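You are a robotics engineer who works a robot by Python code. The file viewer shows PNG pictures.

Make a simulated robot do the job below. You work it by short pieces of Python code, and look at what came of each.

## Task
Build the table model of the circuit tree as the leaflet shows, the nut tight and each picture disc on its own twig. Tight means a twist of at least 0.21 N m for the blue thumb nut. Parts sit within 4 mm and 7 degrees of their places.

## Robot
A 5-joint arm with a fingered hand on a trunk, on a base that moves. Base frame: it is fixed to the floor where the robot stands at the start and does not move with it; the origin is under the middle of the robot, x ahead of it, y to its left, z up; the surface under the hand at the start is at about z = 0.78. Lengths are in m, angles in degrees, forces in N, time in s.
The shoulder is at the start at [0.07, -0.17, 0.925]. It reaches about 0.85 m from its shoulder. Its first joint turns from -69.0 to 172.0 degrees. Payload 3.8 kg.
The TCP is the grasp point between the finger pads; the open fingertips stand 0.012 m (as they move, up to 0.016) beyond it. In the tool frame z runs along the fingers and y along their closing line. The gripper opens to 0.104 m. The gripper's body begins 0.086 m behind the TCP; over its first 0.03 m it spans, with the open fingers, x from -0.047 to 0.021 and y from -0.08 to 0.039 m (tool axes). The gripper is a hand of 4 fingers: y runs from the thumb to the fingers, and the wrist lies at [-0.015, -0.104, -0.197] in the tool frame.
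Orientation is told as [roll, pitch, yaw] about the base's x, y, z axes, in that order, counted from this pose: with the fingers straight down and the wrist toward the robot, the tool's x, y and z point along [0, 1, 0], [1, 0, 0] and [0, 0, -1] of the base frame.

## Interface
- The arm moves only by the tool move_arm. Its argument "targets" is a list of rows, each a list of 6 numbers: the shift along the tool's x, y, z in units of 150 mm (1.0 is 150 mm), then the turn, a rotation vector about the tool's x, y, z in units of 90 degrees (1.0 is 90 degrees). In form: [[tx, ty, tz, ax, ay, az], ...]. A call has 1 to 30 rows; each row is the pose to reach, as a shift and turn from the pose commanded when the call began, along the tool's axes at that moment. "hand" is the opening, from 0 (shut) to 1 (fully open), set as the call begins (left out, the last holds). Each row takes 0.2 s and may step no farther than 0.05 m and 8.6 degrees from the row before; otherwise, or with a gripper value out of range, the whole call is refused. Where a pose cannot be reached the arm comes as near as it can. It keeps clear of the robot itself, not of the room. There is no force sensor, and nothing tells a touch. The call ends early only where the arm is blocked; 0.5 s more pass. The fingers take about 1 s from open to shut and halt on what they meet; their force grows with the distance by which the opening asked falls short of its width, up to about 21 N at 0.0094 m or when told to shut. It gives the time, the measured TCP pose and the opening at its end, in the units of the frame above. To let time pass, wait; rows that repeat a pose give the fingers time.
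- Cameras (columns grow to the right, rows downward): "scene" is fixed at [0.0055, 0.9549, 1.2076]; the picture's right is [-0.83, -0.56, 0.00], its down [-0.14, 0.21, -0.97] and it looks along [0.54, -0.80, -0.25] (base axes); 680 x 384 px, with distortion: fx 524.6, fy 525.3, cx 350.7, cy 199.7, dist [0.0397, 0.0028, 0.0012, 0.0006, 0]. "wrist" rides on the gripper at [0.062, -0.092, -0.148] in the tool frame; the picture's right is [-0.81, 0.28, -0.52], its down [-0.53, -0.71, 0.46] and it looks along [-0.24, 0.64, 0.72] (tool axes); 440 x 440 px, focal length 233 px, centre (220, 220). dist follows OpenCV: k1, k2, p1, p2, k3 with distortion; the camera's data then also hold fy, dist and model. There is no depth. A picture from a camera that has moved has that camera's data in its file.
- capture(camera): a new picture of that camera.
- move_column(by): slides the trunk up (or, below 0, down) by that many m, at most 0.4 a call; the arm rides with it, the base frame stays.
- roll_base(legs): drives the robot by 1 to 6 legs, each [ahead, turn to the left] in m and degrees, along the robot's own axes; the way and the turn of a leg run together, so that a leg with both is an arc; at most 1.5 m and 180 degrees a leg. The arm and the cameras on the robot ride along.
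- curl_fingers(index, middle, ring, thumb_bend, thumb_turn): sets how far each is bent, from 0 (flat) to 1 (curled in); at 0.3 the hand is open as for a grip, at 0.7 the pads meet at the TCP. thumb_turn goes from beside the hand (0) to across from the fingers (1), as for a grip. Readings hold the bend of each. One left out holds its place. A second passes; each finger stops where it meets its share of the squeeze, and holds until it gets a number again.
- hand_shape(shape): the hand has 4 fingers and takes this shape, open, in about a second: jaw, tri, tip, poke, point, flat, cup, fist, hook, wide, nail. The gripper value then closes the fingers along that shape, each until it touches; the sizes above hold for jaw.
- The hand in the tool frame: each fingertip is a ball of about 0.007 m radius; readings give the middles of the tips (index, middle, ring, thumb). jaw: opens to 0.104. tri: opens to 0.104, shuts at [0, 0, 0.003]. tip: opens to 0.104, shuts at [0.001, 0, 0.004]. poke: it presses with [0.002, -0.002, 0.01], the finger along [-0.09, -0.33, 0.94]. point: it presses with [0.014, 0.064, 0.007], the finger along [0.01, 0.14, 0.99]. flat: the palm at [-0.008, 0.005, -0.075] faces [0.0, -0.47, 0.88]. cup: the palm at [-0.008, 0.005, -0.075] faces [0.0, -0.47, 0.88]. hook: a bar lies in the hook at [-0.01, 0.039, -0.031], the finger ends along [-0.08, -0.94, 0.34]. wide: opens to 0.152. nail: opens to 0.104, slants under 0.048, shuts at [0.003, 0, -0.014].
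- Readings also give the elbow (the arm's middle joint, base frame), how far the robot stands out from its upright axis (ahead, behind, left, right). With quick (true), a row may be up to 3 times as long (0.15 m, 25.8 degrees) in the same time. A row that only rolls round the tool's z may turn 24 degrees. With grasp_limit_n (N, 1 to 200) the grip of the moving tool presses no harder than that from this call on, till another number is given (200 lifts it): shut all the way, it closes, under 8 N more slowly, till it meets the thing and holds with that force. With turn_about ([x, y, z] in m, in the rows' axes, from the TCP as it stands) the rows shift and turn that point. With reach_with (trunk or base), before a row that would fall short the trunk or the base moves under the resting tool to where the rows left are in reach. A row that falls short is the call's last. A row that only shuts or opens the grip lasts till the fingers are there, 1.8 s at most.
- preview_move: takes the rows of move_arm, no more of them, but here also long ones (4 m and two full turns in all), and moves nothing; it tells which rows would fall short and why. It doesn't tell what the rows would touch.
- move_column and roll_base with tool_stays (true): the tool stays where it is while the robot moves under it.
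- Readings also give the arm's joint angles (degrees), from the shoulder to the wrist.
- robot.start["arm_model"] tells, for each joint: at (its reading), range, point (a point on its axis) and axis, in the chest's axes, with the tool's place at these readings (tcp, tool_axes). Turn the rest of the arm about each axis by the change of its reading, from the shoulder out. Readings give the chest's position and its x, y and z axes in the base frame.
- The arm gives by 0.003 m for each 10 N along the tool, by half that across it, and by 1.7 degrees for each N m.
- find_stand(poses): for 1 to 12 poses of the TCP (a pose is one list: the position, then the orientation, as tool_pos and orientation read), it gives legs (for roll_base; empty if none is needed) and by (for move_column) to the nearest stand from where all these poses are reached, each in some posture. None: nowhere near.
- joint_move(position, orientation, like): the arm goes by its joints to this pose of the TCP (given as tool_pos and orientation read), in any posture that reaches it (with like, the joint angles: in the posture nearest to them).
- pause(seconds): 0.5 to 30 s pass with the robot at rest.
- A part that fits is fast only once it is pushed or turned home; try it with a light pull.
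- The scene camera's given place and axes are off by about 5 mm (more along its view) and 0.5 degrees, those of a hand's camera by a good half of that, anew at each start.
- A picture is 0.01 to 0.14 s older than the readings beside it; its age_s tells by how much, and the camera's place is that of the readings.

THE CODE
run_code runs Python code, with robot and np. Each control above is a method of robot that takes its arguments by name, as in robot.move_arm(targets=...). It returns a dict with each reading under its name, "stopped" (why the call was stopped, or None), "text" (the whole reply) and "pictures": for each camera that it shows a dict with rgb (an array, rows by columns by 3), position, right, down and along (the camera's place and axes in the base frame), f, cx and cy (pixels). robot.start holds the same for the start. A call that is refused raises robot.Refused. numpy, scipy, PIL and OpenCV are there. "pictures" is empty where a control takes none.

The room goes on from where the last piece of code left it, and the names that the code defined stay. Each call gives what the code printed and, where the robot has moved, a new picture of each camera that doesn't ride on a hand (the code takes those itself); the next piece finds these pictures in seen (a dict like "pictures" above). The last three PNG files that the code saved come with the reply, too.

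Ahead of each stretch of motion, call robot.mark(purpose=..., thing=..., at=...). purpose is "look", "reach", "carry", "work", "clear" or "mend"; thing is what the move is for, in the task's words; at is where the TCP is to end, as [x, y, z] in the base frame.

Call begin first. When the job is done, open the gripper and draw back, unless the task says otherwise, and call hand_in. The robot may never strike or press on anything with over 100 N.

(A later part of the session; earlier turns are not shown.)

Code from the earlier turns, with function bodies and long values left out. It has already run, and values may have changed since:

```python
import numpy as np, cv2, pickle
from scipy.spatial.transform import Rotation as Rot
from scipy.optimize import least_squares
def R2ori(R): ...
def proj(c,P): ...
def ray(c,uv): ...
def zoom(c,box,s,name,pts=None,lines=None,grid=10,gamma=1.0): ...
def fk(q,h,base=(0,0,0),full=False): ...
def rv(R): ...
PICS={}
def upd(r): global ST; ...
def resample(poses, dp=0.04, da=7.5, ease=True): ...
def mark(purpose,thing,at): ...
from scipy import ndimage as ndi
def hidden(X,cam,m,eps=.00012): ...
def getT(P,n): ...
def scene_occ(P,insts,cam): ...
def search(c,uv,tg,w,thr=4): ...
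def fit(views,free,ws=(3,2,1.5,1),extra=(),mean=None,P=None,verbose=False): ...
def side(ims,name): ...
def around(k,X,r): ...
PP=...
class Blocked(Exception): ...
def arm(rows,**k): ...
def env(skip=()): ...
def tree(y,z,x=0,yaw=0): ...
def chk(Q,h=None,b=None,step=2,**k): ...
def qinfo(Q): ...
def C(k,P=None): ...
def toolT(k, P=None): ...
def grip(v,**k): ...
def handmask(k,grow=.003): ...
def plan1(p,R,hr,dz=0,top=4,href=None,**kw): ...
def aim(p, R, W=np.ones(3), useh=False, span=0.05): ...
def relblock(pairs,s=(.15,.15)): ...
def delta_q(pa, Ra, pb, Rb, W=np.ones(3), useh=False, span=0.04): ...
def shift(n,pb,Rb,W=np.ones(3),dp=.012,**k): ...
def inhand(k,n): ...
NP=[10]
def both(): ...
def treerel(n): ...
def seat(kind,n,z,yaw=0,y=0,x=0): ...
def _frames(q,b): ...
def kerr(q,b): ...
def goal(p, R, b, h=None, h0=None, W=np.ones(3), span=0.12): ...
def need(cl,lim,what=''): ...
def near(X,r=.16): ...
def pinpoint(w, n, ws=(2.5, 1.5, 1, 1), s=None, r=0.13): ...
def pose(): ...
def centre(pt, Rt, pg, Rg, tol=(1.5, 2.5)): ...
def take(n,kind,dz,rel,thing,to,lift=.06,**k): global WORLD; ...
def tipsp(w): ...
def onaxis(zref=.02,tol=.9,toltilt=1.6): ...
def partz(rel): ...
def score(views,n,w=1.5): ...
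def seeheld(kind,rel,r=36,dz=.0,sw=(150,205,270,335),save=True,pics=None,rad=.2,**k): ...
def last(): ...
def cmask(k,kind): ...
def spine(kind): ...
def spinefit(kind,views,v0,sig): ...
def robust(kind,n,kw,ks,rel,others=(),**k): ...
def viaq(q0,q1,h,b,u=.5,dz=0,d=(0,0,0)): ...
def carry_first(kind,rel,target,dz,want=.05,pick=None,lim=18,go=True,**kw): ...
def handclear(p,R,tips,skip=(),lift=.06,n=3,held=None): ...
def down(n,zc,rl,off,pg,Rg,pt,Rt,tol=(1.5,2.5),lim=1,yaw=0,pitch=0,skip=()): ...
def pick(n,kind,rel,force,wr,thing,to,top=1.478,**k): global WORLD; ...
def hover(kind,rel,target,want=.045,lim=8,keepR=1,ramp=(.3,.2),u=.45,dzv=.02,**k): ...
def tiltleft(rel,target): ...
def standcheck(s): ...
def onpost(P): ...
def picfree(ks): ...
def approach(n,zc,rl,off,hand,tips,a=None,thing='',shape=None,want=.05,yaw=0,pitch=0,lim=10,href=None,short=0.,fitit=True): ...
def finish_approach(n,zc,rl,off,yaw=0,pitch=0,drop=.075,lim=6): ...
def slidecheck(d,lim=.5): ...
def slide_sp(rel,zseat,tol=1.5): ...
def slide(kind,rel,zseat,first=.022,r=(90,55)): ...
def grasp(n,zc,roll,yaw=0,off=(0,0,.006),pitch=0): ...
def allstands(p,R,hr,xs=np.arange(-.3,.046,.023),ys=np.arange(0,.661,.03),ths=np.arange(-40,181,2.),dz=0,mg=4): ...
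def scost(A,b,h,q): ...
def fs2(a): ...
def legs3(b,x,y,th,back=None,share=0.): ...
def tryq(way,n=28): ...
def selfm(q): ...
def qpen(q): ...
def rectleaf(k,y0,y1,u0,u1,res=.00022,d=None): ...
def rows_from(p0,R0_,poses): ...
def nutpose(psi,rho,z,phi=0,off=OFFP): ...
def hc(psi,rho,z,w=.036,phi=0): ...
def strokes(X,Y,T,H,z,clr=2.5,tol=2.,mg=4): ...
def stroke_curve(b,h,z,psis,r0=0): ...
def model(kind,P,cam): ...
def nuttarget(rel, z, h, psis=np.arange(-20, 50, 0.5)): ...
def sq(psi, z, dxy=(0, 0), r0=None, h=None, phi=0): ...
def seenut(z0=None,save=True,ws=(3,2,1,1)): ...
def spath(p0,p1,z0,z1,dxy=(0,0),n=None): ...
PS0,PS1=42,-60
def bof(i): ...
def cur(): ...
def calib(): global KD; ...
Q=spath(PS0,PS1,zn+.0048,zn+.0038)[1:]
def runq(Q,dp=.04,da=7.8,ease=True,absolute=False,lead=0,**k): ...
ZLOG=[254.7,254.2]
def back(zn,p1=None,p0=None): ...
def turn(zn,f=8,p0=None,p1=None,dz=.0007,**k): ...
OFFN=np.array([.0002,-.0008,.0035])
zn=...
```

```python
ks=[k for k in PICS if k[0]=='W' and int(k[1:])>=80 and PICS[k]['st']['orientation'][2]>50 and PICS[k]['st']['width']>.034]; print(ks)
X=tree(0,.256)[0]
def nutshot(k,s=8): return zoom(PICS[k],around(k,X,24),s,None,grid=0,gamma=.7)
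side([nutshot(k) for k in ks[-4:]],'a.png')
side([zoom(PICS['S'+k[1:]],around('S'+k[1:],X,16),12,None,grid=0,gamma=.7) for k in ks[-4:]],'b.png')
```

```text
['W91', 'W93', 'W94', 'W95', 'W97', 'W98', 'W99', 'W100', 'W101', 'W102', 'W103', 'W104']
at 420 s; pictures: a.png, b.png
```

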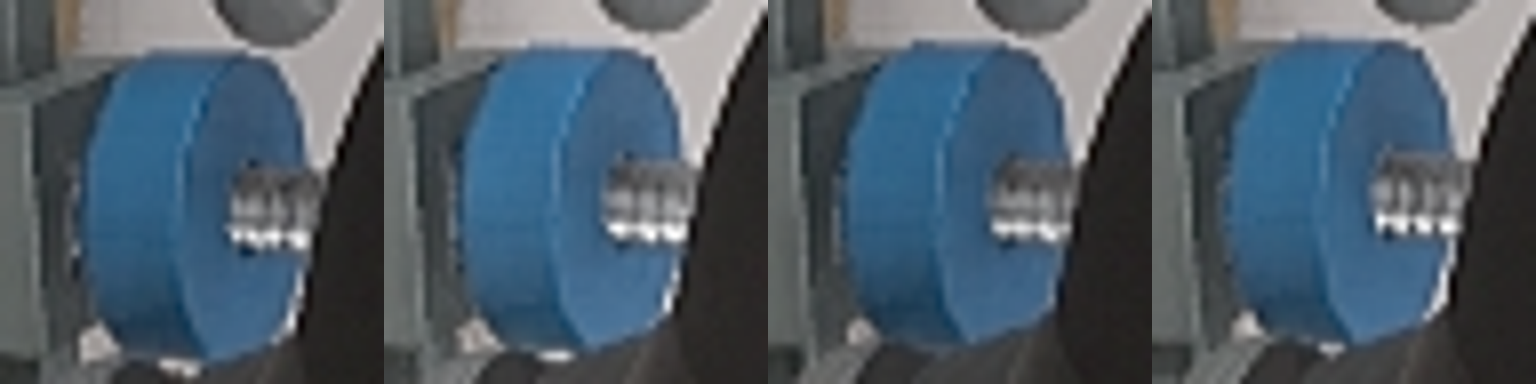

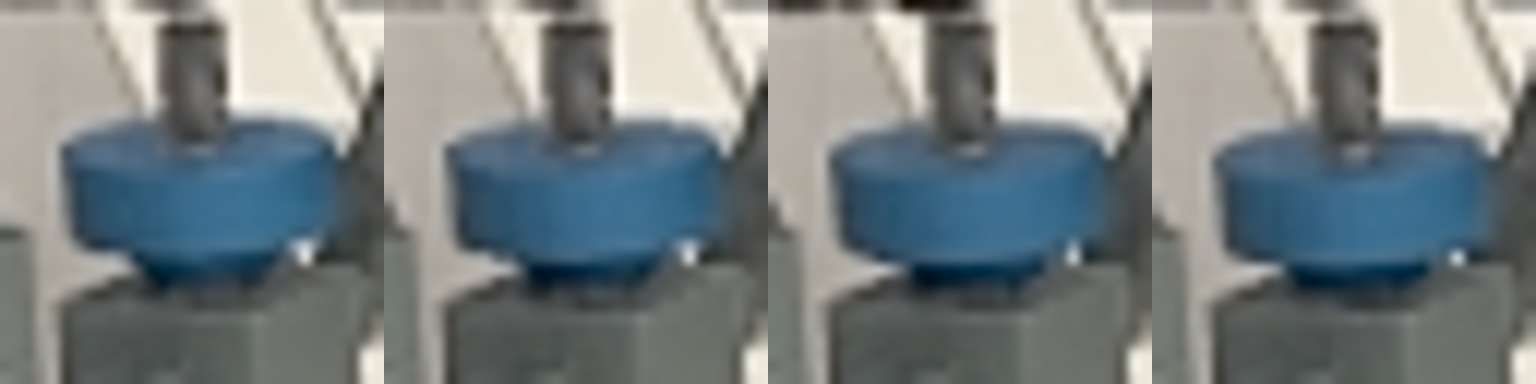

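```python
def nutheight(s):
    # blueness-weighted row of the nut in the fixed camera, left and right of the stud
    a=PICS[s]['rgb'].astype(float)[170:196,219:241]; bl=np.clip((a[...,2]-a[...,0])/(a.sum(2)+20)-.02,0,.14)/.14; cols=list(range(1,4))+list(range(16,20)); bl=bl[:,cols]
    return -(bl*np.arange(26)[:,None]).sum()/bl.sum()*1.27
def nutphase(w,z):
    c=C(w); p,R=tree(0,z); th=np.radians(np.arange(0,360,2.)); out=[]
    for zz in(PP['nut.h']/1000,0):
        X=p+np.c_[np.cos(th)*.0146,np.sin(th)*.0146,np.full(len(th),zz)]@R.T; X2=p+np.c_[np.cos(th)*.0156,np.sin(th)*.0156,np.full(len(th),zz)]@R.T
        uv=proj(c,X); tg=np.gradient(uv,axis=0); tg/=np.linalg.norm(tg,axis=1)[:,None]; m,n,ok,wt=search(PICS[w],uv,tg,1.5,thr=2); sc=((proj(c,X2)-uv)*n).sum(1); d=((m-uv)*n).sum(1)
        u=np.round(uv).astype(int); ok&=(PICS[w]['mask'][u[:,1],u[:,0]]==0); v=R.T@(c['position']-p)
        if zz==0: ok&=(np.cos(th)*v[0]+np.sin(th)*v[1])>.03
        ok&=~hidden(X,c['position'],scene_occ(PP,[('stand','stand')],c['position']),eps=-.001)
        out.append((th[ok],d[ok],sc[ok]))
    A=[];y=[]
    for i,(t,d,sc) in enumerate(out):
        B=np.c_[np.ones(len(t)),np.cos(t),np.sin(t),np.cos(2*t),np.sin(2*t)]; Z=np.zeros_like(B); A.append(np.c_[sc*np.cos(12*t),sc*np.sin(12*t),B if i==0 else Z,B if i else Z]); y.append(d)
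    A=np.vstack(A); y=np.concatenate(y); wgt=np.ones(len(y))
    for _ in range(5): x=np.linalg.lstsq(A*wgt[:,None],y*wgt,rcond=1e-4)[0]; wgt=1/np.sqrt(1+((y-A@x)/.25)**2)
    return round(np.degrees(np.arctan2(x[1],x[0]))/12%30,1),round(np.hypot(x[0],x[1]),2)
zs=[254.7,254.27,253.89,253.56,253.25,252.85,252.54,252.2,251.85,251.57,251.3,251.0]
for k,z in zip(ks,zs): print(k,round(nutheight('S'+k[1:]),2),nutphase(k,z/1000))
```

```text
W91 -13.24 (np.float64(29.8), np.float64(0.24))
W93 -13.58 (np.float64(22.0), np.float64(0.17))
W94 -14.02 (np.float64(6.6), np.float64(0.07))
W95 -14.23 (np.float64(2.6), np.float64(0.12))
W97 -14.6 (np.float64(1.5), np.float64(0.16))
W98 -14.99 (np.float64(11.8), np.float64(0.11))
W99 -15.34 (np.float64(4.1), np.float64(0.18))
W100 -15.75 (np.float64(3.8), np.float64(0.03))
W101 -16.11 (np.float64(4.1), np.float64(0.08))
W102 -16.51 (np.float64(28.2), np.float64(0.14))
W103 -16.81 (np.float64(0.5), np.float64(0.22))
W104 -17.08 (np.float64(25.1), np.float64(0.15))
at 420 s; pictures: none, as the robot has not moved
```

```python
zn=.2506; HL=[]
for i in range(3):
    back(zn); seenut(zn); HL.append(round(float(nutheight(last()[1])),2)); print('gauge',HL,nutphase(last()[0],zn))
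    if len(HL)>1 and HL[-2]-HL[-1]<.18: print('seated'); break
    turn(zn,dz=.0003); zn-=.00035; print(ST['fingertips'])
seenut(zn); standcheck(last()[1])
```

```text
[('index-grayT', 7.3, '1/25'), ('thumb-grayT', 7.5, '24/25'), ('ring-grayT', 13.9, '0/25'), ('thumb-stand', 14.1, '24/25')]
arm t 424.0 p [0.5123, 0.4745, 1.0529] o [-37.6, 0.0, 57.4] w 0.0374 q [ -6.   51.2  88.6 -80.   38.7] h 1.4836 base [-0.0143, -0.002, 102.0] stop None
nut [ -0.43   0.19 250.67   0.04  -0.33] score 0.65 pinch at [ -0.2   1.8 255.3] [-37.6   0.1  42.2]
gauge [-17.26] (np.float64(29.6), np.float64(0.05))
arm t 428.1 p [0.516, 0.4725, 1.0541] o [-15.2, -0.2, -45.4] w 0.0228 q [  42.1   44.    26.5 -104.1  101.9] h 1.4838 base [-0.0143, -0.002, 102.0] stop None
[[0.0012, 0.0182, 0.0043], [-0.0082, -0.0017, -0.0593], [-0.0245, -0.0043, -0.0661], [-0.0001, -0.0207, 0.0036]]
 [('index-grayT', 7.0, '1/25'), ('thumb-grayT', 7.3, '24/25'), ('ring-grayT', 13.8, '0/25'), ('thumb-stand', 13.9, '24/25')]
arm t 432.4 p [0.5133, 0.4755, 1.0533] o [-37.6, -0.1, 57.3] w 0.038 q [ -6.1  51.2  88.7 -80.   38.9] h 1.4848 base [-0.0143, -0.002, 102.0] stop None
nut [ -0.33  -0.04 250.37   0.03  -0.17] score 0.63 pinch at [ -1.    1.8 256.1] [-37.6  -0.2  42.2]
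gauge [-17.26, -17.65] (np.float64(4.2), np.float64(0.14))
arm t 436.5 p [0.5158, 0.4732, 1.0537] o [-15.3, -0.1, -45.1] w 0.0227 q [  42.    43.9   26.5 -104.1  101.9] h 1.4839 base [-0.0143, -0.002, 102.0] stop None
[[-0.0007, 0.0182, 0.004], [-0.0085, -0.0022, -0.0595], [-0.0253, -0.0044, -0.0651], [-0.0004, -0.0203, 0.0022]]
 [('index-grayT', 6.8, '1/25'), ('thumb-grayT', 7.0, '24/25'), ('ring-grayT', 13.6, '0/25'), ('thumb-stand', 13.7, '24/25')]
arm t 440.9 p [0.5134, 0.4759, 1.0512] o [-37.8, 0.1, 57.6] w 0.0391 q [ -6.1  51.2  88.5 -79.7  38.5] h 1.4845 base [-0.0143, -0.002, 102.0] stop None
nut [ -0.04  -0.27 250.13   0.18   0.25] score 0.69 pinch at [ -0.3   1.9 255.4] [-37.6   0.1  42.5]
gauge [-17.26, -17.65, -18.02] (np.float64(26.9), np.float64(0.08))
arm t 444.9 p [0.5162, 0.4738, 1.0528] o [-15.3, 0.0, -45.3] w 0.0242 q [  42.1   43.9   26.6 -104.1  102.1] h 1.4848 base [-0.0143, -0.002, 102.0] stop None
[[0.0007, 0.0189, 0.0038], [-0.0083, -0.0029, -0.0586], [-0.0248, -0.004, -0.0662], [0.0011, -0.0202, 0.0034]]
nut [ -0.09  -0.04 249.97  -0.17   0.18] score 0.62 pinch at [  0.9  -1.2 255.3] [-15.2   0.  -60.4]
stand moved by [-0.08 -0.16  0.    0.    0.    0.04]
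at 445 s; pictures: scene, a.png
```

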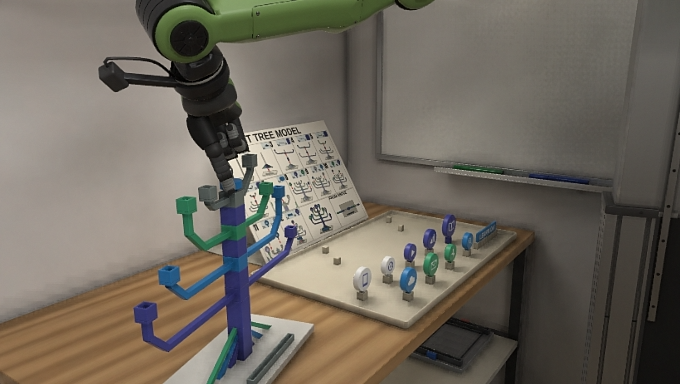

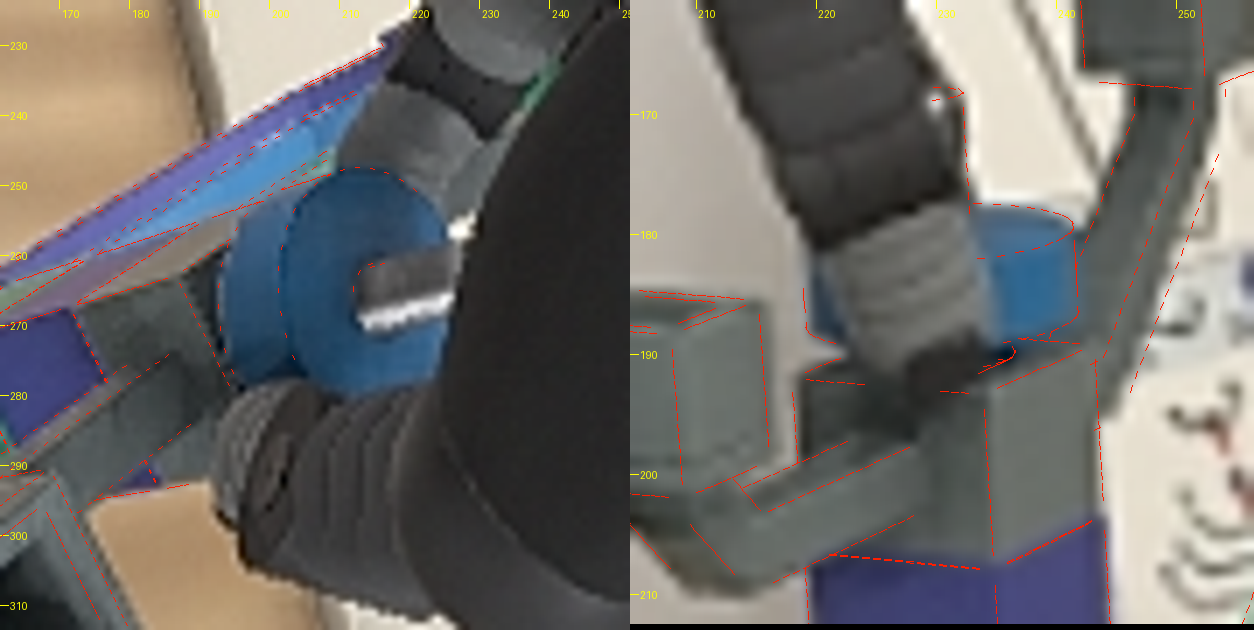

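```python
def raycast(c,UV):
    D=np.array([ray(c,u) for u in UV]); o=c['position']; t=np.full(len(D),np.inf)
    for n,ty,cc,R,hh in env():
        if ty!='b' or n in('shelf','ledge'): continue
        oo=(o-cc)@R; d=D@R; d=np.where(np.abs(d)<1e-9,1e-9,d); hh=hh+(.001 if n.endswith('T') else 0); t1=(-hh-oo)/d; t2=(hh-oo)/d; a=np.minimum(t1,t2).max(1); b=np.maximum(t1,t2).min(1); t=np.where((b>a)&(a>0),np.minimum(t,a),t)
    tf=np.where(D[:,2]<-.05,-o[2]/D[:,2],3.); t=np.where(np.isfinite(t),t,np.minimum(tf,3)); return o+D*t[:,None]
def springback(wa,wb):
    g=[cv2.GaussianBlur(cv2.cvtColor(PICS[k]['rgb'],cv2.COLOR_RGB2GRAY),(0,0),.7) for k in(wa,wb)]; m=cv2.dilate(PICS[wa]['mask']|PICS[wb]['mask'],np.ones((25,25),np.uint8)); m[225:310,180:250]=1
    g[1]=np.clip(g[1]*(g[0][m==0].mean()/g[1][m==0].mean()),0,255).astype(np.uint8)
    p0=cv2.goodFeaturesToTrack(g[0],400,.005,6,mask=(m==0).astype(np.uint8)); p1,st,_=cv2.calcOpticalFlowPyrLK(g[0],g[1],p0,None,winSize=(15,15),maxLevel=2,criteria=(3,50,.001)); k=st[:,0]>0; p0,p1=p0[k,0],p1[k,0]
    c=C(wa); X=raycast(c,p0); ax=tree(0,.255)[0]
    def f(x):
        Rr=Rot.from_rotvec(np.radians(x[3:])).as_matrix(); return (proj(c,(X-ax-x[:3]/1000)@Rr+ax)-p1).ravel()
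    s=least_squares(f,np.zeros(6),loss='cauchy',f_scale=.15); sd=np.sqrt(np.diag(np.linalg.inv(s.jac.T@s.jac)))*.15
    print('hand moved mm',s.x[:3].round(2),'deg',s.x[3:].round(3),'+-%.3f'%sd[5],'n',len(X),'res %.2f'%np.median(np.abs(f(s.x))),'-> twist %.2f N m'%(-s.x[5]/1.7)); return s.x
wa=last()[0]; grip(.37); wb,_=both(); springback(wa,wb)
def back(zn,p1=None,p0=None,lead=1):
    p1=PS1 if p1 is None else p1; p0=PS0 if p0 is None else p0
    Q=spath(p1,p0,zn+.0048,zn+.005)[1:]; need(chk(Q,step=1,tips=tipsp(.039)),1.5); mark('work','blue thumb nut',nutpose(p0,-38,zn+.005)[0]); runq(Q,absolute=True,lead=lead,hand=.37,da=8.3)
print(PICS[wa]['st']['orientation'],PICS[wb]['st']['orientation'])
zn=.2498; back(zn,lead=0); seenut(zn); HL.append(round(float(nutheight(last()[1])),2)); print('gauge',HL,nutphase(last()[0],zn))
```

```text
arm t 446.3 p [0.5156, 0.4725, 1.0506] o [-15.0, 0.0, -45.2] w 0.0391 q [  41.9   43.8   26.5 -103.8  102.1] h 1.4857 base [-0.0143, -0.002, 102.0] stop None
   tips [[-0.0005, 0.0271, 0.004], [-0.0086, -0.0039, -0.0483], [0.0, -0.027, 0.0028]]
hand moved mm [-1.31 -0.05 -1.11] deg [ 0.026 -0.106  0.071] +-0.005 n 232 res 0.10 -> twist -0.04 N m
[-15.3, 0.0, -45.3] [-15.0, 0.0, -45.2]
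 [('index-grayT', 6.7, '1/25'), ('thumb-grayT', 6.9, '24/25'), ('ring-grayT', 13.5, '0/25'), ('thumb-stand', 13.6, '24/25')]
arm t 449.6 p [0.5139, 0.4766, 1.0509] o [-37.4, 0.0, 57.2] w 0.0391 q [ -5.8  51.1  88.1 -79.7  38.7] h 1.4857 base [-0.0143, -0.002, 102.0] stop None
nut [ -0.12  -0.13 249.82   0.03   0.22] score 0.68 pinch at [  0.9   2.1 254.8] [-37.4   0.   42.1]
gauge [-17.26, -17.65, -18.02, -18.32] (np.float64(20.2), np.float64(0.2))
at 450 s; pictures: scene, a.png
```

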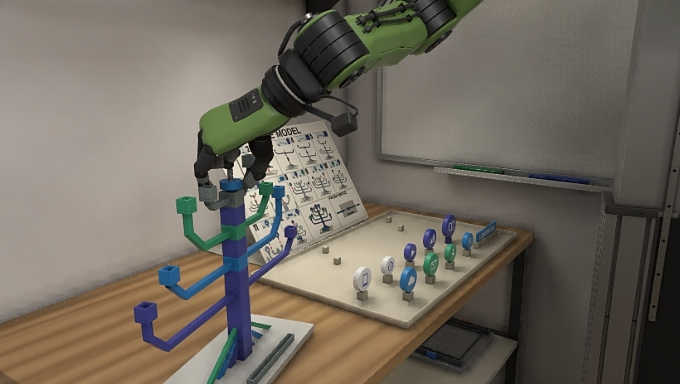

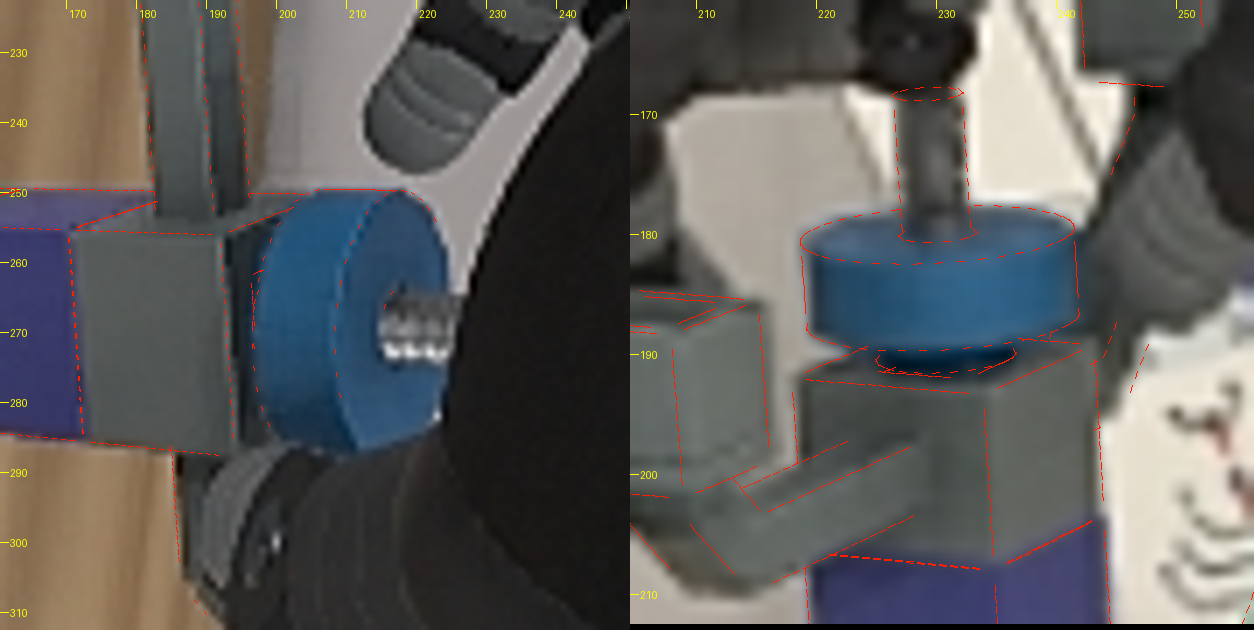

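```python
turn(zn,dz=.0001); print(ST['fingertips']); wa,sa=both(); standcheck(sa)
grip(.37); wb,sb=both(); springback(wa,wb)
X=tree(0,.254)[0]; side([zoom(PICS[k],around(k,X,36),10,None,grid=0,gamma=.7) for k in(wa,wb)],'a.png')
```

```text
arm t 454.0 p [0.5171, 0.4729, 1.0518] o [-15.4, 0.0, -44.9] w 0.024 q [  42.1   44.    26.4 -103.8  101.5] h 1.4846 base [-0.0143, -0.002, 102.0] stop None
[[0.001, 0.017, 0.0036], [-0.0092, -0.0015, -0.0576], [-0.0253, -0.0035, -0.0652], [-0.0021, -0.0209, 0.003]]
stand moved by [-0.07 -0.15  0.    0.    0.    0.03]
arm t 455.6 p [0.5166, 0.4731, 1.0521] o [-15.4, 0.1, -44.9] w 0.0384 q [  42.2   44.    26.3 -103.7  101.4] h 1.4852 base [-0.0143, -0.002, 102.0] stop None
   tips [[0.0001, 0.0264, 0.004], [-0.009, -0.0038, -0.0464], [-0.0003, -0.0266, 0.0032]]
hand moved mm [-0.69 -0.06  0.71] deg [0.007 0.036 0.1  ] +-0.005 n 238 res 0.07 -> twist -0.06 N m
at 456 s; pictures: scene, a.png
```

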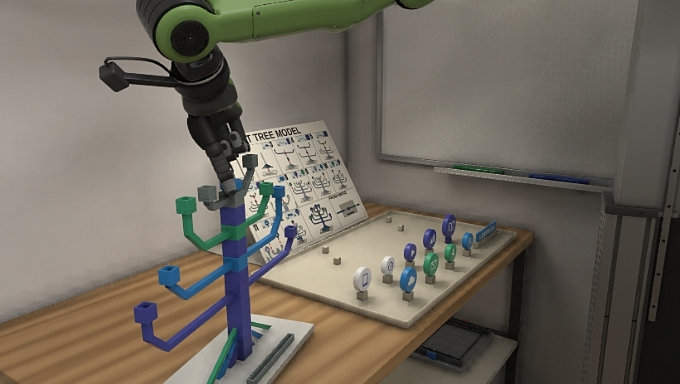

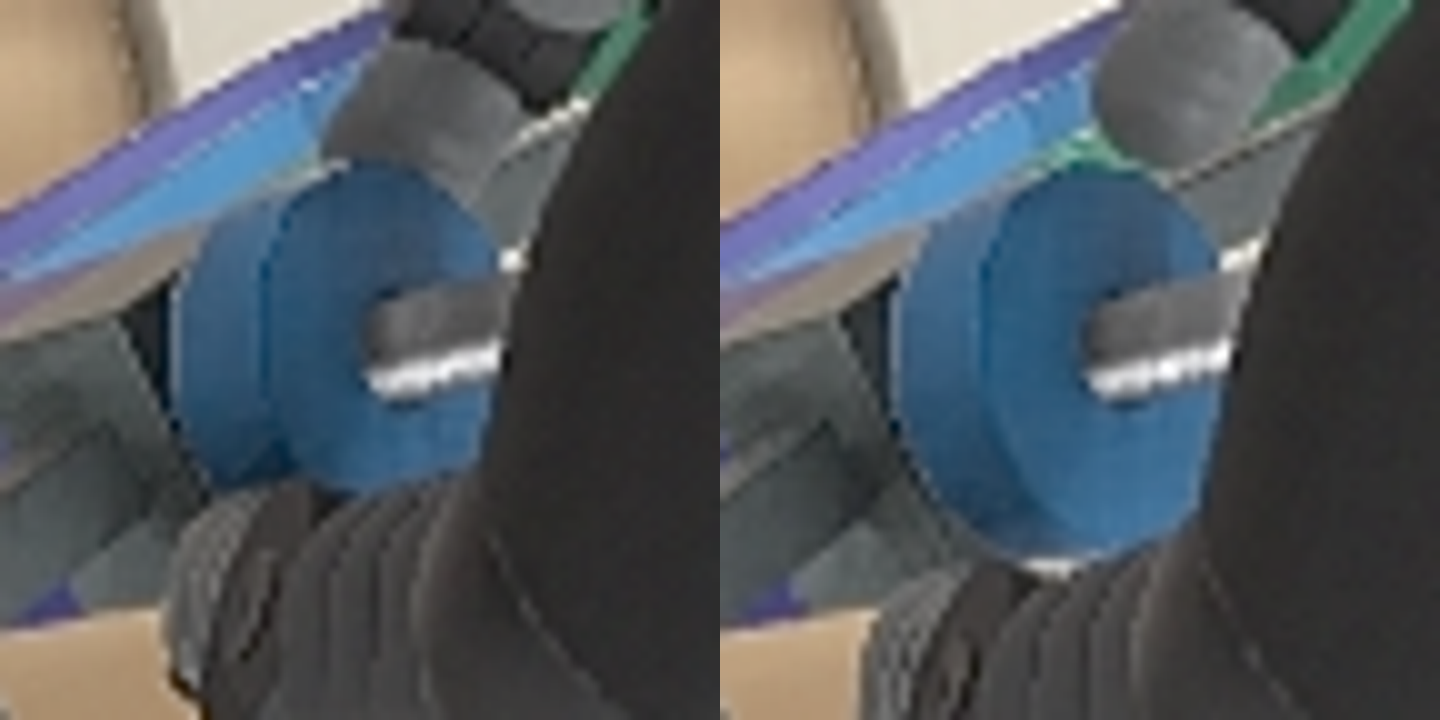

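```python
zn=.2496; back(zn,lead=0); seenut(zn); HL.append(round(float(nutheight(last()[1])),2)); print('gauge',HL,nutphase(last()[0],zn))
print([round(float(nutheight(both()[1])),2) for _ in range(3)])
```

```text
[('index-grayT', 6.6, '1/25'), ('thumb-grayT', 6.7, '24/25'), ('ring-grayT', 13.5, '0/25'), ('thumb-stand', 13.5, '24/25')]
arm t 458.9 p [0.5112, 0.4731, 1.0511] o [-37.6, -0.1, 56.9] w 0.0384 q [ -6.2  51.2  88.9 -80.3  39.2] h 1.4852 base [-0.0143, -0.002, 102.0] stop None
nut [ -0.31  -0.16 249.46   0.05  -0.06] score 0.64 pinch at [ -1.3   0.8 256.1] [-37.5  -0.1  41.9]
gauge [-17.26, -17.65, -18.02, -18.32, -18.63] (np.float64(15.7), np.float64(0.21))
[-18.61, -18.62, -18.58]
at 459 s; pictures: scene, a.png
```

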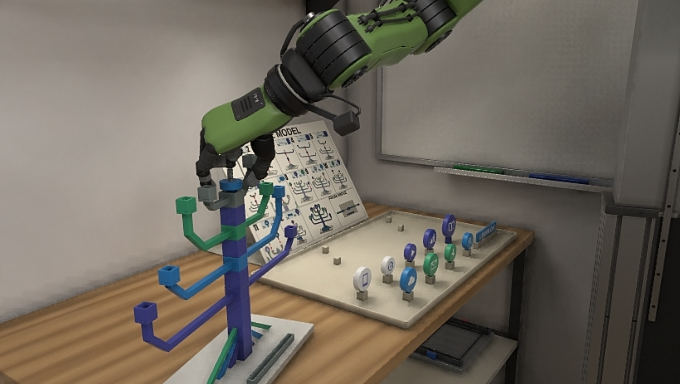

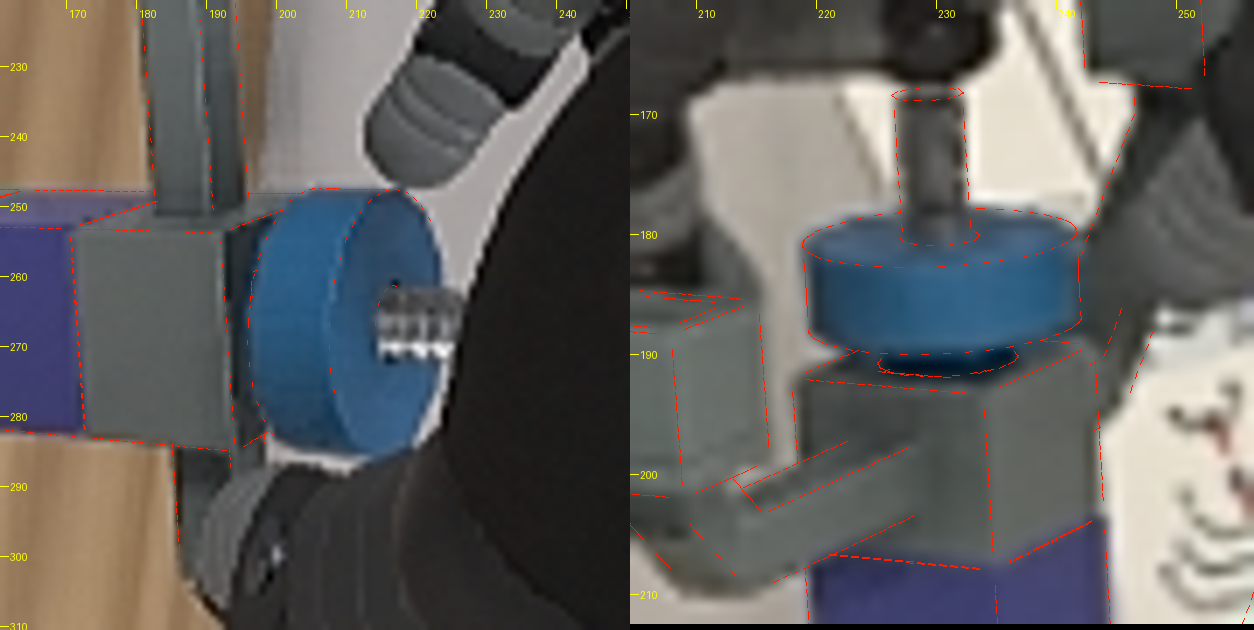

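```python
def avgpic(n=8):
    w,s=both()
    for k,cam in((w,'wrist'),(s,'scene')):
        acc=PICS[k]['rgb'].astype(np.float32)
        for _ in range(n-1): acc+=robot.capture(camera=cam)['pictures'][cam]['rgb']
        PICS[k]['rgb']=np.round(acc/n).astype(np.uint8); PICS[k].pop('_f',None)
    return w,s
def seenut2(z):
    w,s=avgpic(); vv=[i for i in near(pose()[0],.2) if i[1]!='nutT']; pf=picfree([w]); fit({w:vv},pf,ws=(1.5,1),mean={k:0 for k in pf})
    pt,Rt=toolT(w); p,R=getT(PP,'stand'); print('gauge %.2f'%nutheight(s),'phase',nutphase(w,z),'pinch at',(R.T@(pt+Rt@OFFN-p)*1000).round(1),R2ori(R.T@Rt).round(2)); return w,s
zn=.2494; w0,s0=seenut2(zn)
turn(zn,f=15,p0=42,p1=-3,dz=0,da=6); print(ST['fingertips']); wa,sa=seenut2(zn); standcheck(sa)
X=tree(0,.254)[0]; side([zoom(PICS[wa],around(wa,X,40),9,None,grid=0,gamma=.7),zoom(PICS[sa],around(sa,X,30),12,None,grid=0,gamma=.7)],'a.png')
```

```text
gauge -18.63 phase (np.float64(17.1), np.float64(0.1)) pinch at [ -1.3   0.8 256.1] [-37.55  -0.13  41.94]
arm t 461.8 p [0.5131, 0.4779, 1.0528] o [-26.3, -0.1, 12.4] w 0.0228 q [ 15.3  45.5  67.  -98.7  61.5] h 1.4838 base [-0.0143, -0.0019, 102.1] stop None
[[0.0026, 0.0178, 0.0035], [-0.0079, -0.002, -0.0583], [-0.0247, -0.0047, -0.066], [-0.0002, -0.0183, 0.0031]]
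gauge -19.74 phase (np.float64(26.1), np.float64(0.06)) pinch at [  1.1   3.2 253.4] [-26.37  -0.06  -2.56]
stand moved by [-0.09 -0.02  0.    0.    0.    0.03]
at 462 s; pictures: scene, a.png
```

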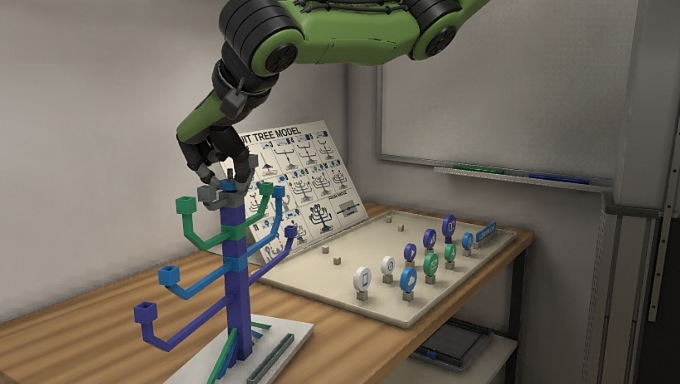

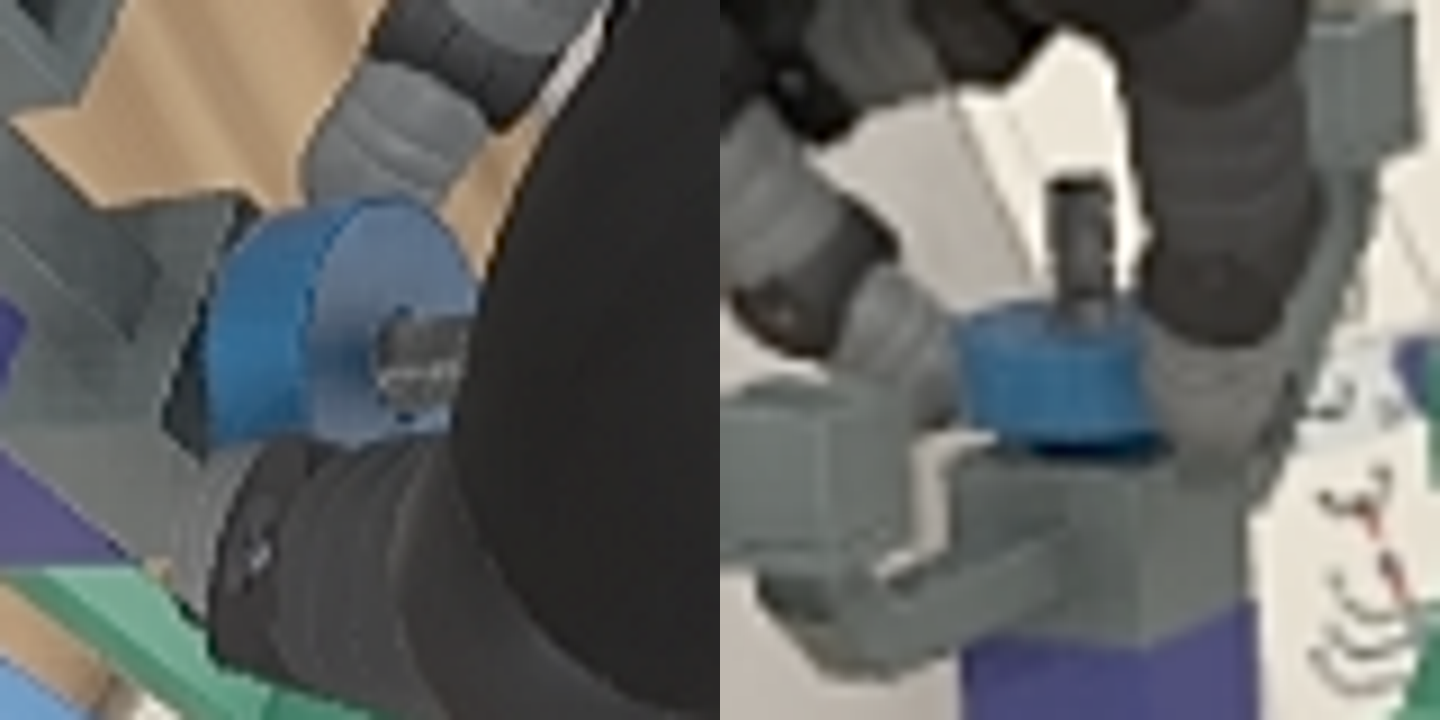

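```python
def blue(s):
    a=PICS[s]['rgb'].astype(float); return np.clip((a[...,2]-a[...,0])/(a.sum(2)+20)-.02,0,.14)/.14
def gauge2(s,cols=(224,225,226)):
    a=blue(s)[172:184][:,list(cols)]; return round(float(a.sum(0).mean()*1.27),2)   # top edge
for k in ks[-3:]: print(k,gauge2('S'+k[1:]),round(nutheight('S'+k[1:]),2))
for n in range(NP[0]-14,NP[0]+1):
    s='S%d'%n; st=PICS[s]['st']; print(s,st['orientation'][2],st['width'],gauge2(s),gauge2(s,(232,233)),round(nutheight(s),2))
side([zoom(PICS[k],(214,164,246,198),20,None,grid=0,gamma=.7) for k in(s0,sa)],'a.png')
```

```text
W102 7.61 -16.51
W103 7.32 -16.81
W104 7.16 -17.08
S105 -45.2 0.0225 0.0 0.0 -16.31
S106 57.4 0.0374 6.96 6.12 -17.26
S107 57.3 0.038 6.66 5.69 -17.65
S108 57.6 0.0391 6.29 5.08 -18.02
S109 -45.3 0.0242 0.0 0.86 -18.54
S110 -45.2 0.0391 0.0 0.82 -17.81
S111 57.2 0.0391 5.92 5.2 -18.32
S112 -44.9 0.024 0.0 0.29 -18.3
S113 -44.9 0.0384 0.0 0.48 -18.19
S114 56.9 0.0384 5.84 5.04 -18.63
S115 56.9 0.0384 5.88 5.01 -18.61
S116 56.9 0.0384 5.89 4.88 -18.62
S117 56.9 0.0384 5.86 5.03 -18.58
S118 56.9 0.0384 5.87 4.96 -18.63
S119 12.4 0.0228 5.29 4.0 -19.74
at 462 s; pictures: a.png
```

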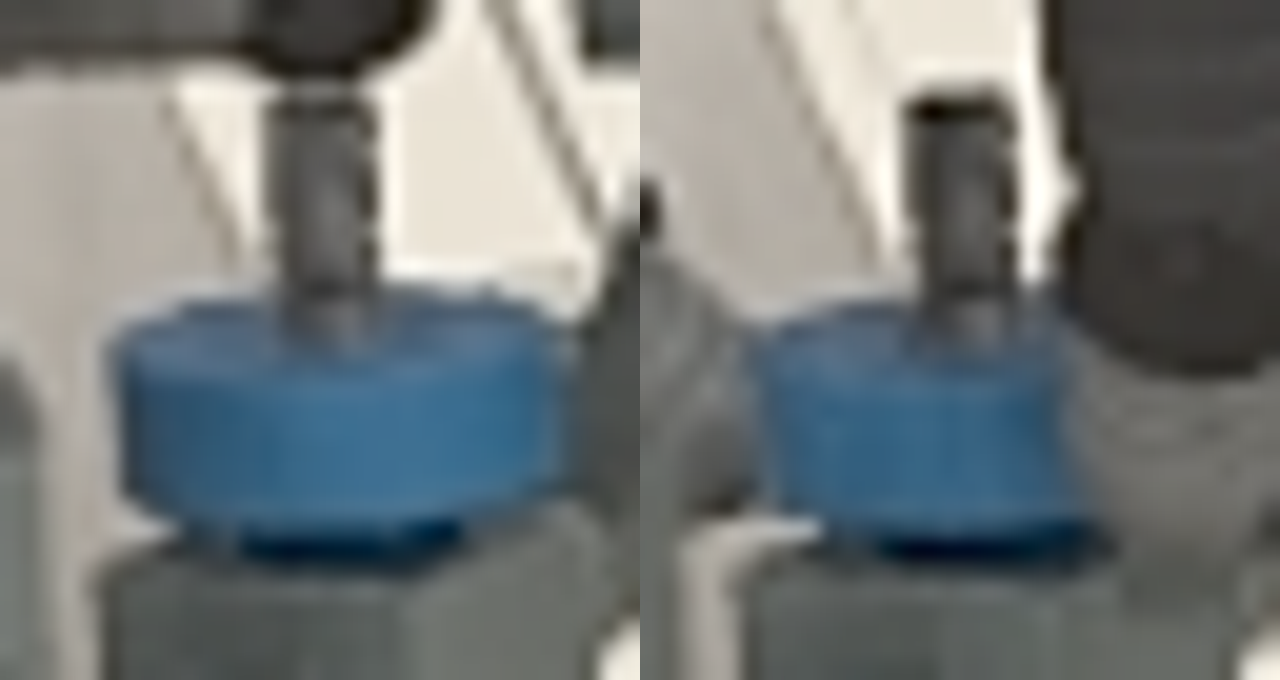

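```python
turn(zn,f=200,p0=-3,p1=-40,dz=0,da=6); print(ST['fingertips']); wa,sa=seenut2(zn); standcheck(sa)
X=tree(0,.254)[0]; side([zoom(PICS[wa],around(wa,X,40),9,None,grid=0,gamma=.7),zoom(PICS[sa],around(sa,X,30),12,None,grid=0,gamma=.7)],'a.png')
```

```text
arm t 464.0 p [0.5152, 0.4732, 1.0521] o [-20.0, -0.1, -24.8] w 0.0207 q [  31.7   43.9   43.  -105.5   86. ] h 1.4844 base [-0.0143, -0.0021, 102.0] stop None
[[0.0001, 0.0167, 0.0045], [-0.0079, -0.002, -0.0583], [-0.0247, -0.0047, -0.066], [0.0019, -0.0189, 0.0028]]
gauge -17.91 phase (np.float64(5.3), np.float64(0.09)) pinch at [  0.   -1.1 254.4] [-19.97  -0.15 -39.74]
stand moved by [ 0.  -0.2  0.   0.   0.  -0. ]
at 464 s; pictures: scene, a.png
```

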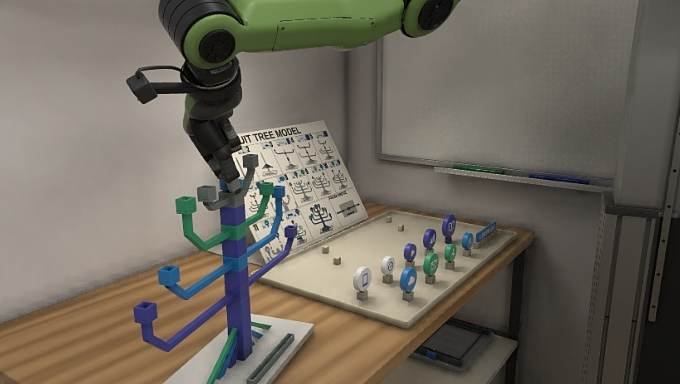

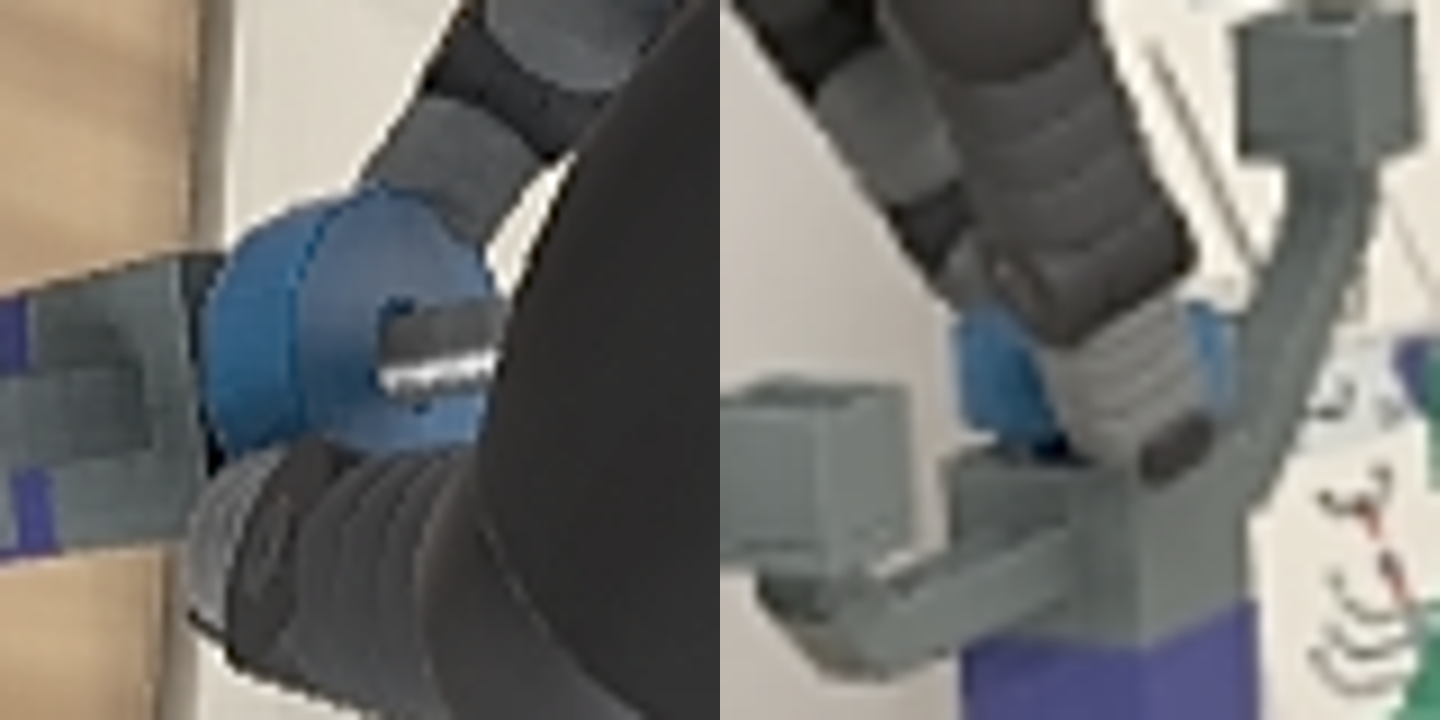

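```python
grip(.37); wb,sb=avgpic(); springback(wa,wb)
back(zn,p1=-40,lead=0); w1,s1=seenut2(zn); print(gauge2(s0),gauge2(s1))
X=tree(0,.254)[0]; side([zoom(PICS[k],around(k,X,26),14,None,grid=0,gamma=.7) for k in(w0,w1)],'a.png')
side([zoom(PICS[k],(214,164,246,198),20,None,grid=0,gamma=.7) for k in(s0,s1)],'b.png')
```

```text
arm t 465.5 p [0.5173, 0.471, 1.0524] o [-20.1, -0.2, -25.0] w 0.0391 q [  31.7   44.    42.6 -105.4   86.2] h 1.4853 base [-0.0143, -0.002, 102.0] stop None
   tips [[0.0005, 0.0264, 0.0039], [-0.0081, -0.0038, -0.0479], [0.0001, -0.0277, 0.0029]]
hand moved mm [ 0.3  -2.12  0.  ] deg [-0.108 -0.012 -0.216] +-0.010 n 221 res 0.22 -> twist 0.13 N m
 [('thumb-grayT', 6.6, '19/20'), ('index-grayT', 7.0, '19/20'), ('thumb-stand', 13.4, '19/20'), ('index-stand', 14.7, '0/20')]
arm t 468.3 p [0.514, 0.4746, 1.0503] o [-37.6, 0.2, 57.2] w 0.0391 q [ -5.9  51.   88.1 -79.7  38.7] h 1.4853 base [-0.0143, -0.002, 102.0] stop None
gauge -18.63 phase (np.float64(1.9), np.float64(0.2)) pinch at [  1.   -0.4 253. ] [-37.35   0.13  42.22]
5.87 5.83
at 468 s; pictures: scene, a.png, b.png
```

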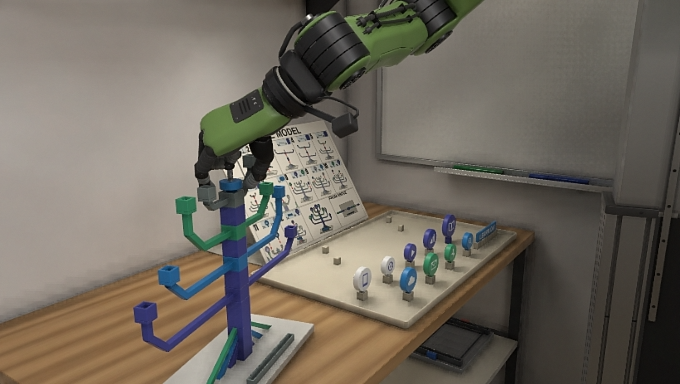

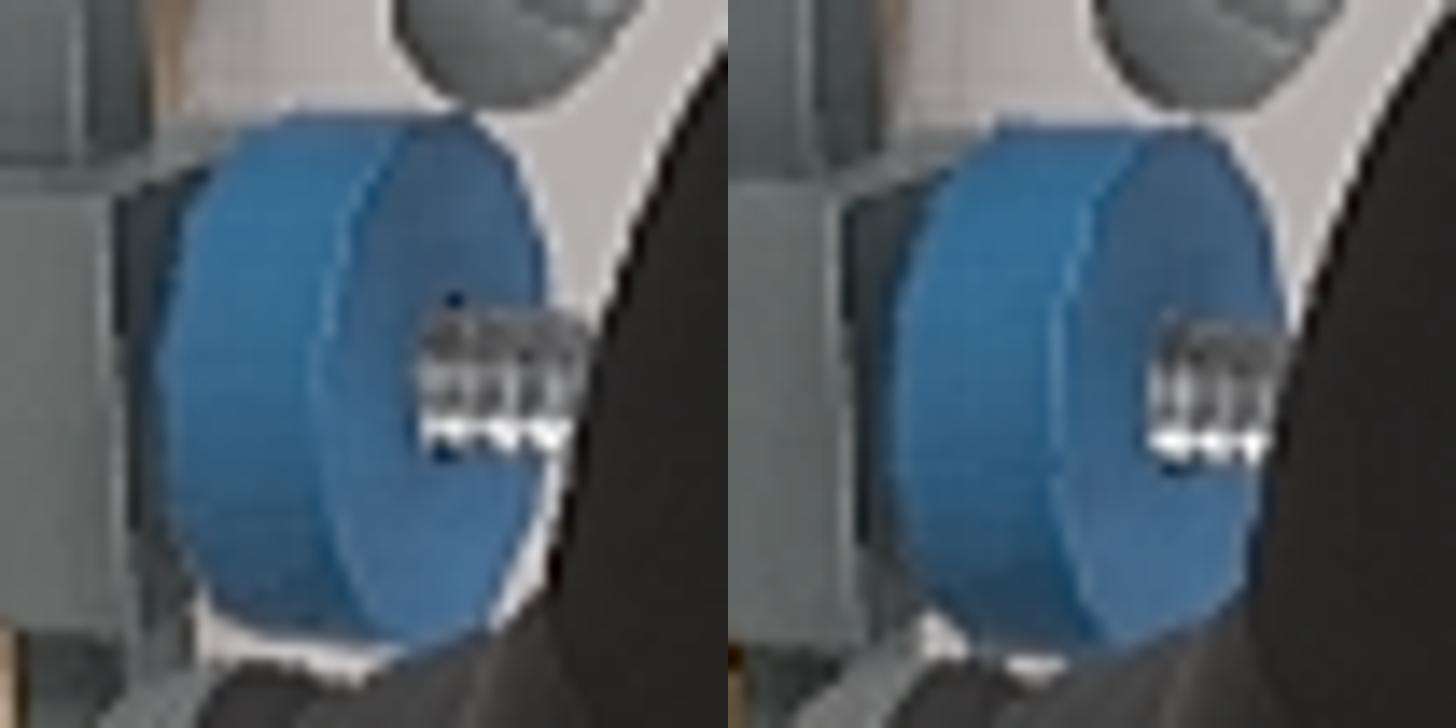

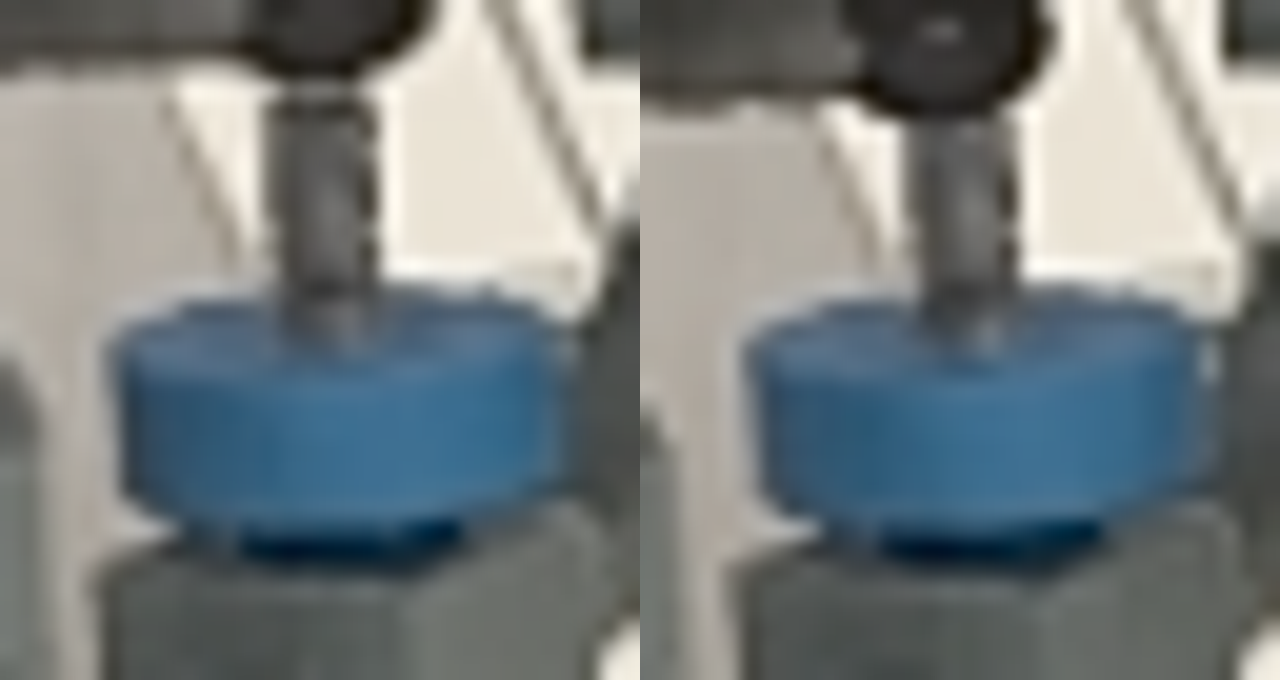

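```python
def nutphase2(w,z=.2494):
    # twelve-sided outline against the edges in the picture; offsets of the whole nut are free
    c=C(w); p,R=tree(0,z); th=np.radians(np.arange(0,360,1.5)); A=[];y=[];T=[];S=[]; v=R.T@(c['position']-p)
    occ=scene_occ(PP,[('stand','stand')],c['position']); rgb=PICS[w]['rgb'].astype(float); dark=ndi.binary_dilation(rgb.max(2)<62,iterations=2)
    for i,zz in enumerate((PP['nut.h']/1000,0)):
        f=lambda r,dx=0,dy=0,dz=0:proj(c,p+np.c_[np.cos(th)*r+dx,np.sin(th)*r+dy,np.full(len(th),zz+dz)]@R.T)
        uv=f(.0146); tg=np.gradient(uv,axis=0); tg/=np.linalg.norm(tg,axis=1)[:,None]; m,n,ok,wt=search(PICS[w],uv,tg,1.3,thr=2.5); d=((m-uv)*n).sum(1); g=lambda u:((u-uv)*n).sum(1)
        u=np.round(uv).astype(int); fr=np.cos(th)*v[0]+np.sin(th)*v[1]; ok&=PICS[w]['mask'][u[:,1],u[:,0]]==0
        if i: ok&=fr>.03
        ok&=~hidden(p+np.c_[np.cos(th)*.0146,np.sin(th)*.0146,np.full(len(th),zz)]@R.T,c['position'],occ,eps=-.0015)
        A.append(np.c_[g(f(.0146,dx=.001)),g(f(.0146,dy=.001)),g(f(.0156)),np.full(len(th),i),(1-i)*(fr>0),(1-i)*(fr<=0)][ok]); y.append(d[ok]); T.append(th[ok]); S.append(g(f(.0156))[ok])
    A=np.vstack(A); y=np.concatenate(y); T=np.degrees(np.concatenate(T)); S=np.concatenate(S); cs=[]
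    for ph in np.arange(0,30,1.):
        rr=14.35/np.cos(np.radians((T-ph)%30-15))-14.52; yy=y-S*rr*.8; wg=np.ones(len(y))
        for _ in range(4): x=np.linalg.lstsq(A*wg[:,None],yy*wg,rcond=1e-3)[0]; r=yy-A@x; wg=1/np.sqrt(1+(r/.2)**2)
        cs.append(np.log1p((r/.2)**2).mean())
    cs=np.array(cs); return int(cs.argmin()),round(float(cs.max()/cs.min()),2)
for k in ['W111','W114','W115','W116',w0,w1]: print(k,nutphase2(k,.2498 if k=='W111' else .2494))
turn(zn,f=200,p0=42,p1=20,dz=0,da=4.5); wa,sa=avgpic(); print(ST['fingertips'])
grip(.37); w2,s2=seenut2(zn); springback(wa,w2); print(nutphase2(wa),nutphase2(w2)); standcheck(s2)
X=tree(0,.254)[0]; side([zoom(PICS[k],around(k,X,26),10,None,grid=0,gamma=.7) for k in(w1,wa,w2)],'a.png')
```

```text
W111 (19, 1.35)
W114 (16, 1.23)
W115 (18, 1.21)
W116 (18, 1.19)
W118 (16, 1.23)
W122 (0, 1.21)
arm t 471.4 p [0.5151, 0.473, 1.0517] o [-31.7, -0.3, 35.1] w 0.0229 q [  4.9  47.6  78.9 -90.8  48.6] h 1.4842 base [-0.0143, -0.002, 102.0] stop None
[[0.0032, 0.016, 0.0034], [-0.0075, -0.0032, -0.0583], [-0.0253, -0.0034, -0.0657], [0.0008, -0.0195, 0.003]]
arm t 472.9 p [0.5146, 0.4749, 1.0515] o [-31.7, -0.2, 35.0] w 0.0384 q [  5.3  47.5  78.6 -91.   48.5] h 1.4844 base [-0.0143, -0.002, 102.1] stop None
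   tips [[0.0, 0.0266, 0.0034], [-0.0081, -0.0037, -0.0476], [-0.0003, -0.0283, 0.0029]]
gauge -18.66 phase (np.float64(11.9), np.float64(0.17)) pinch at [  0.4   2.2 255. ] [-31.76  -0.04  19.9 ]
hand moved mm [-1.43  2.09  0.66] deg [-0.006  0.128 -0.07 ] +-0.004 n 333 res 0.09 -> twist 0.04 N m
(23, 1.21) (12, 1.73)
stand moved by [-0.01 -0.1   0.    0.    0.   -0.02]
at 473 s; pictures: scene, a.png
```

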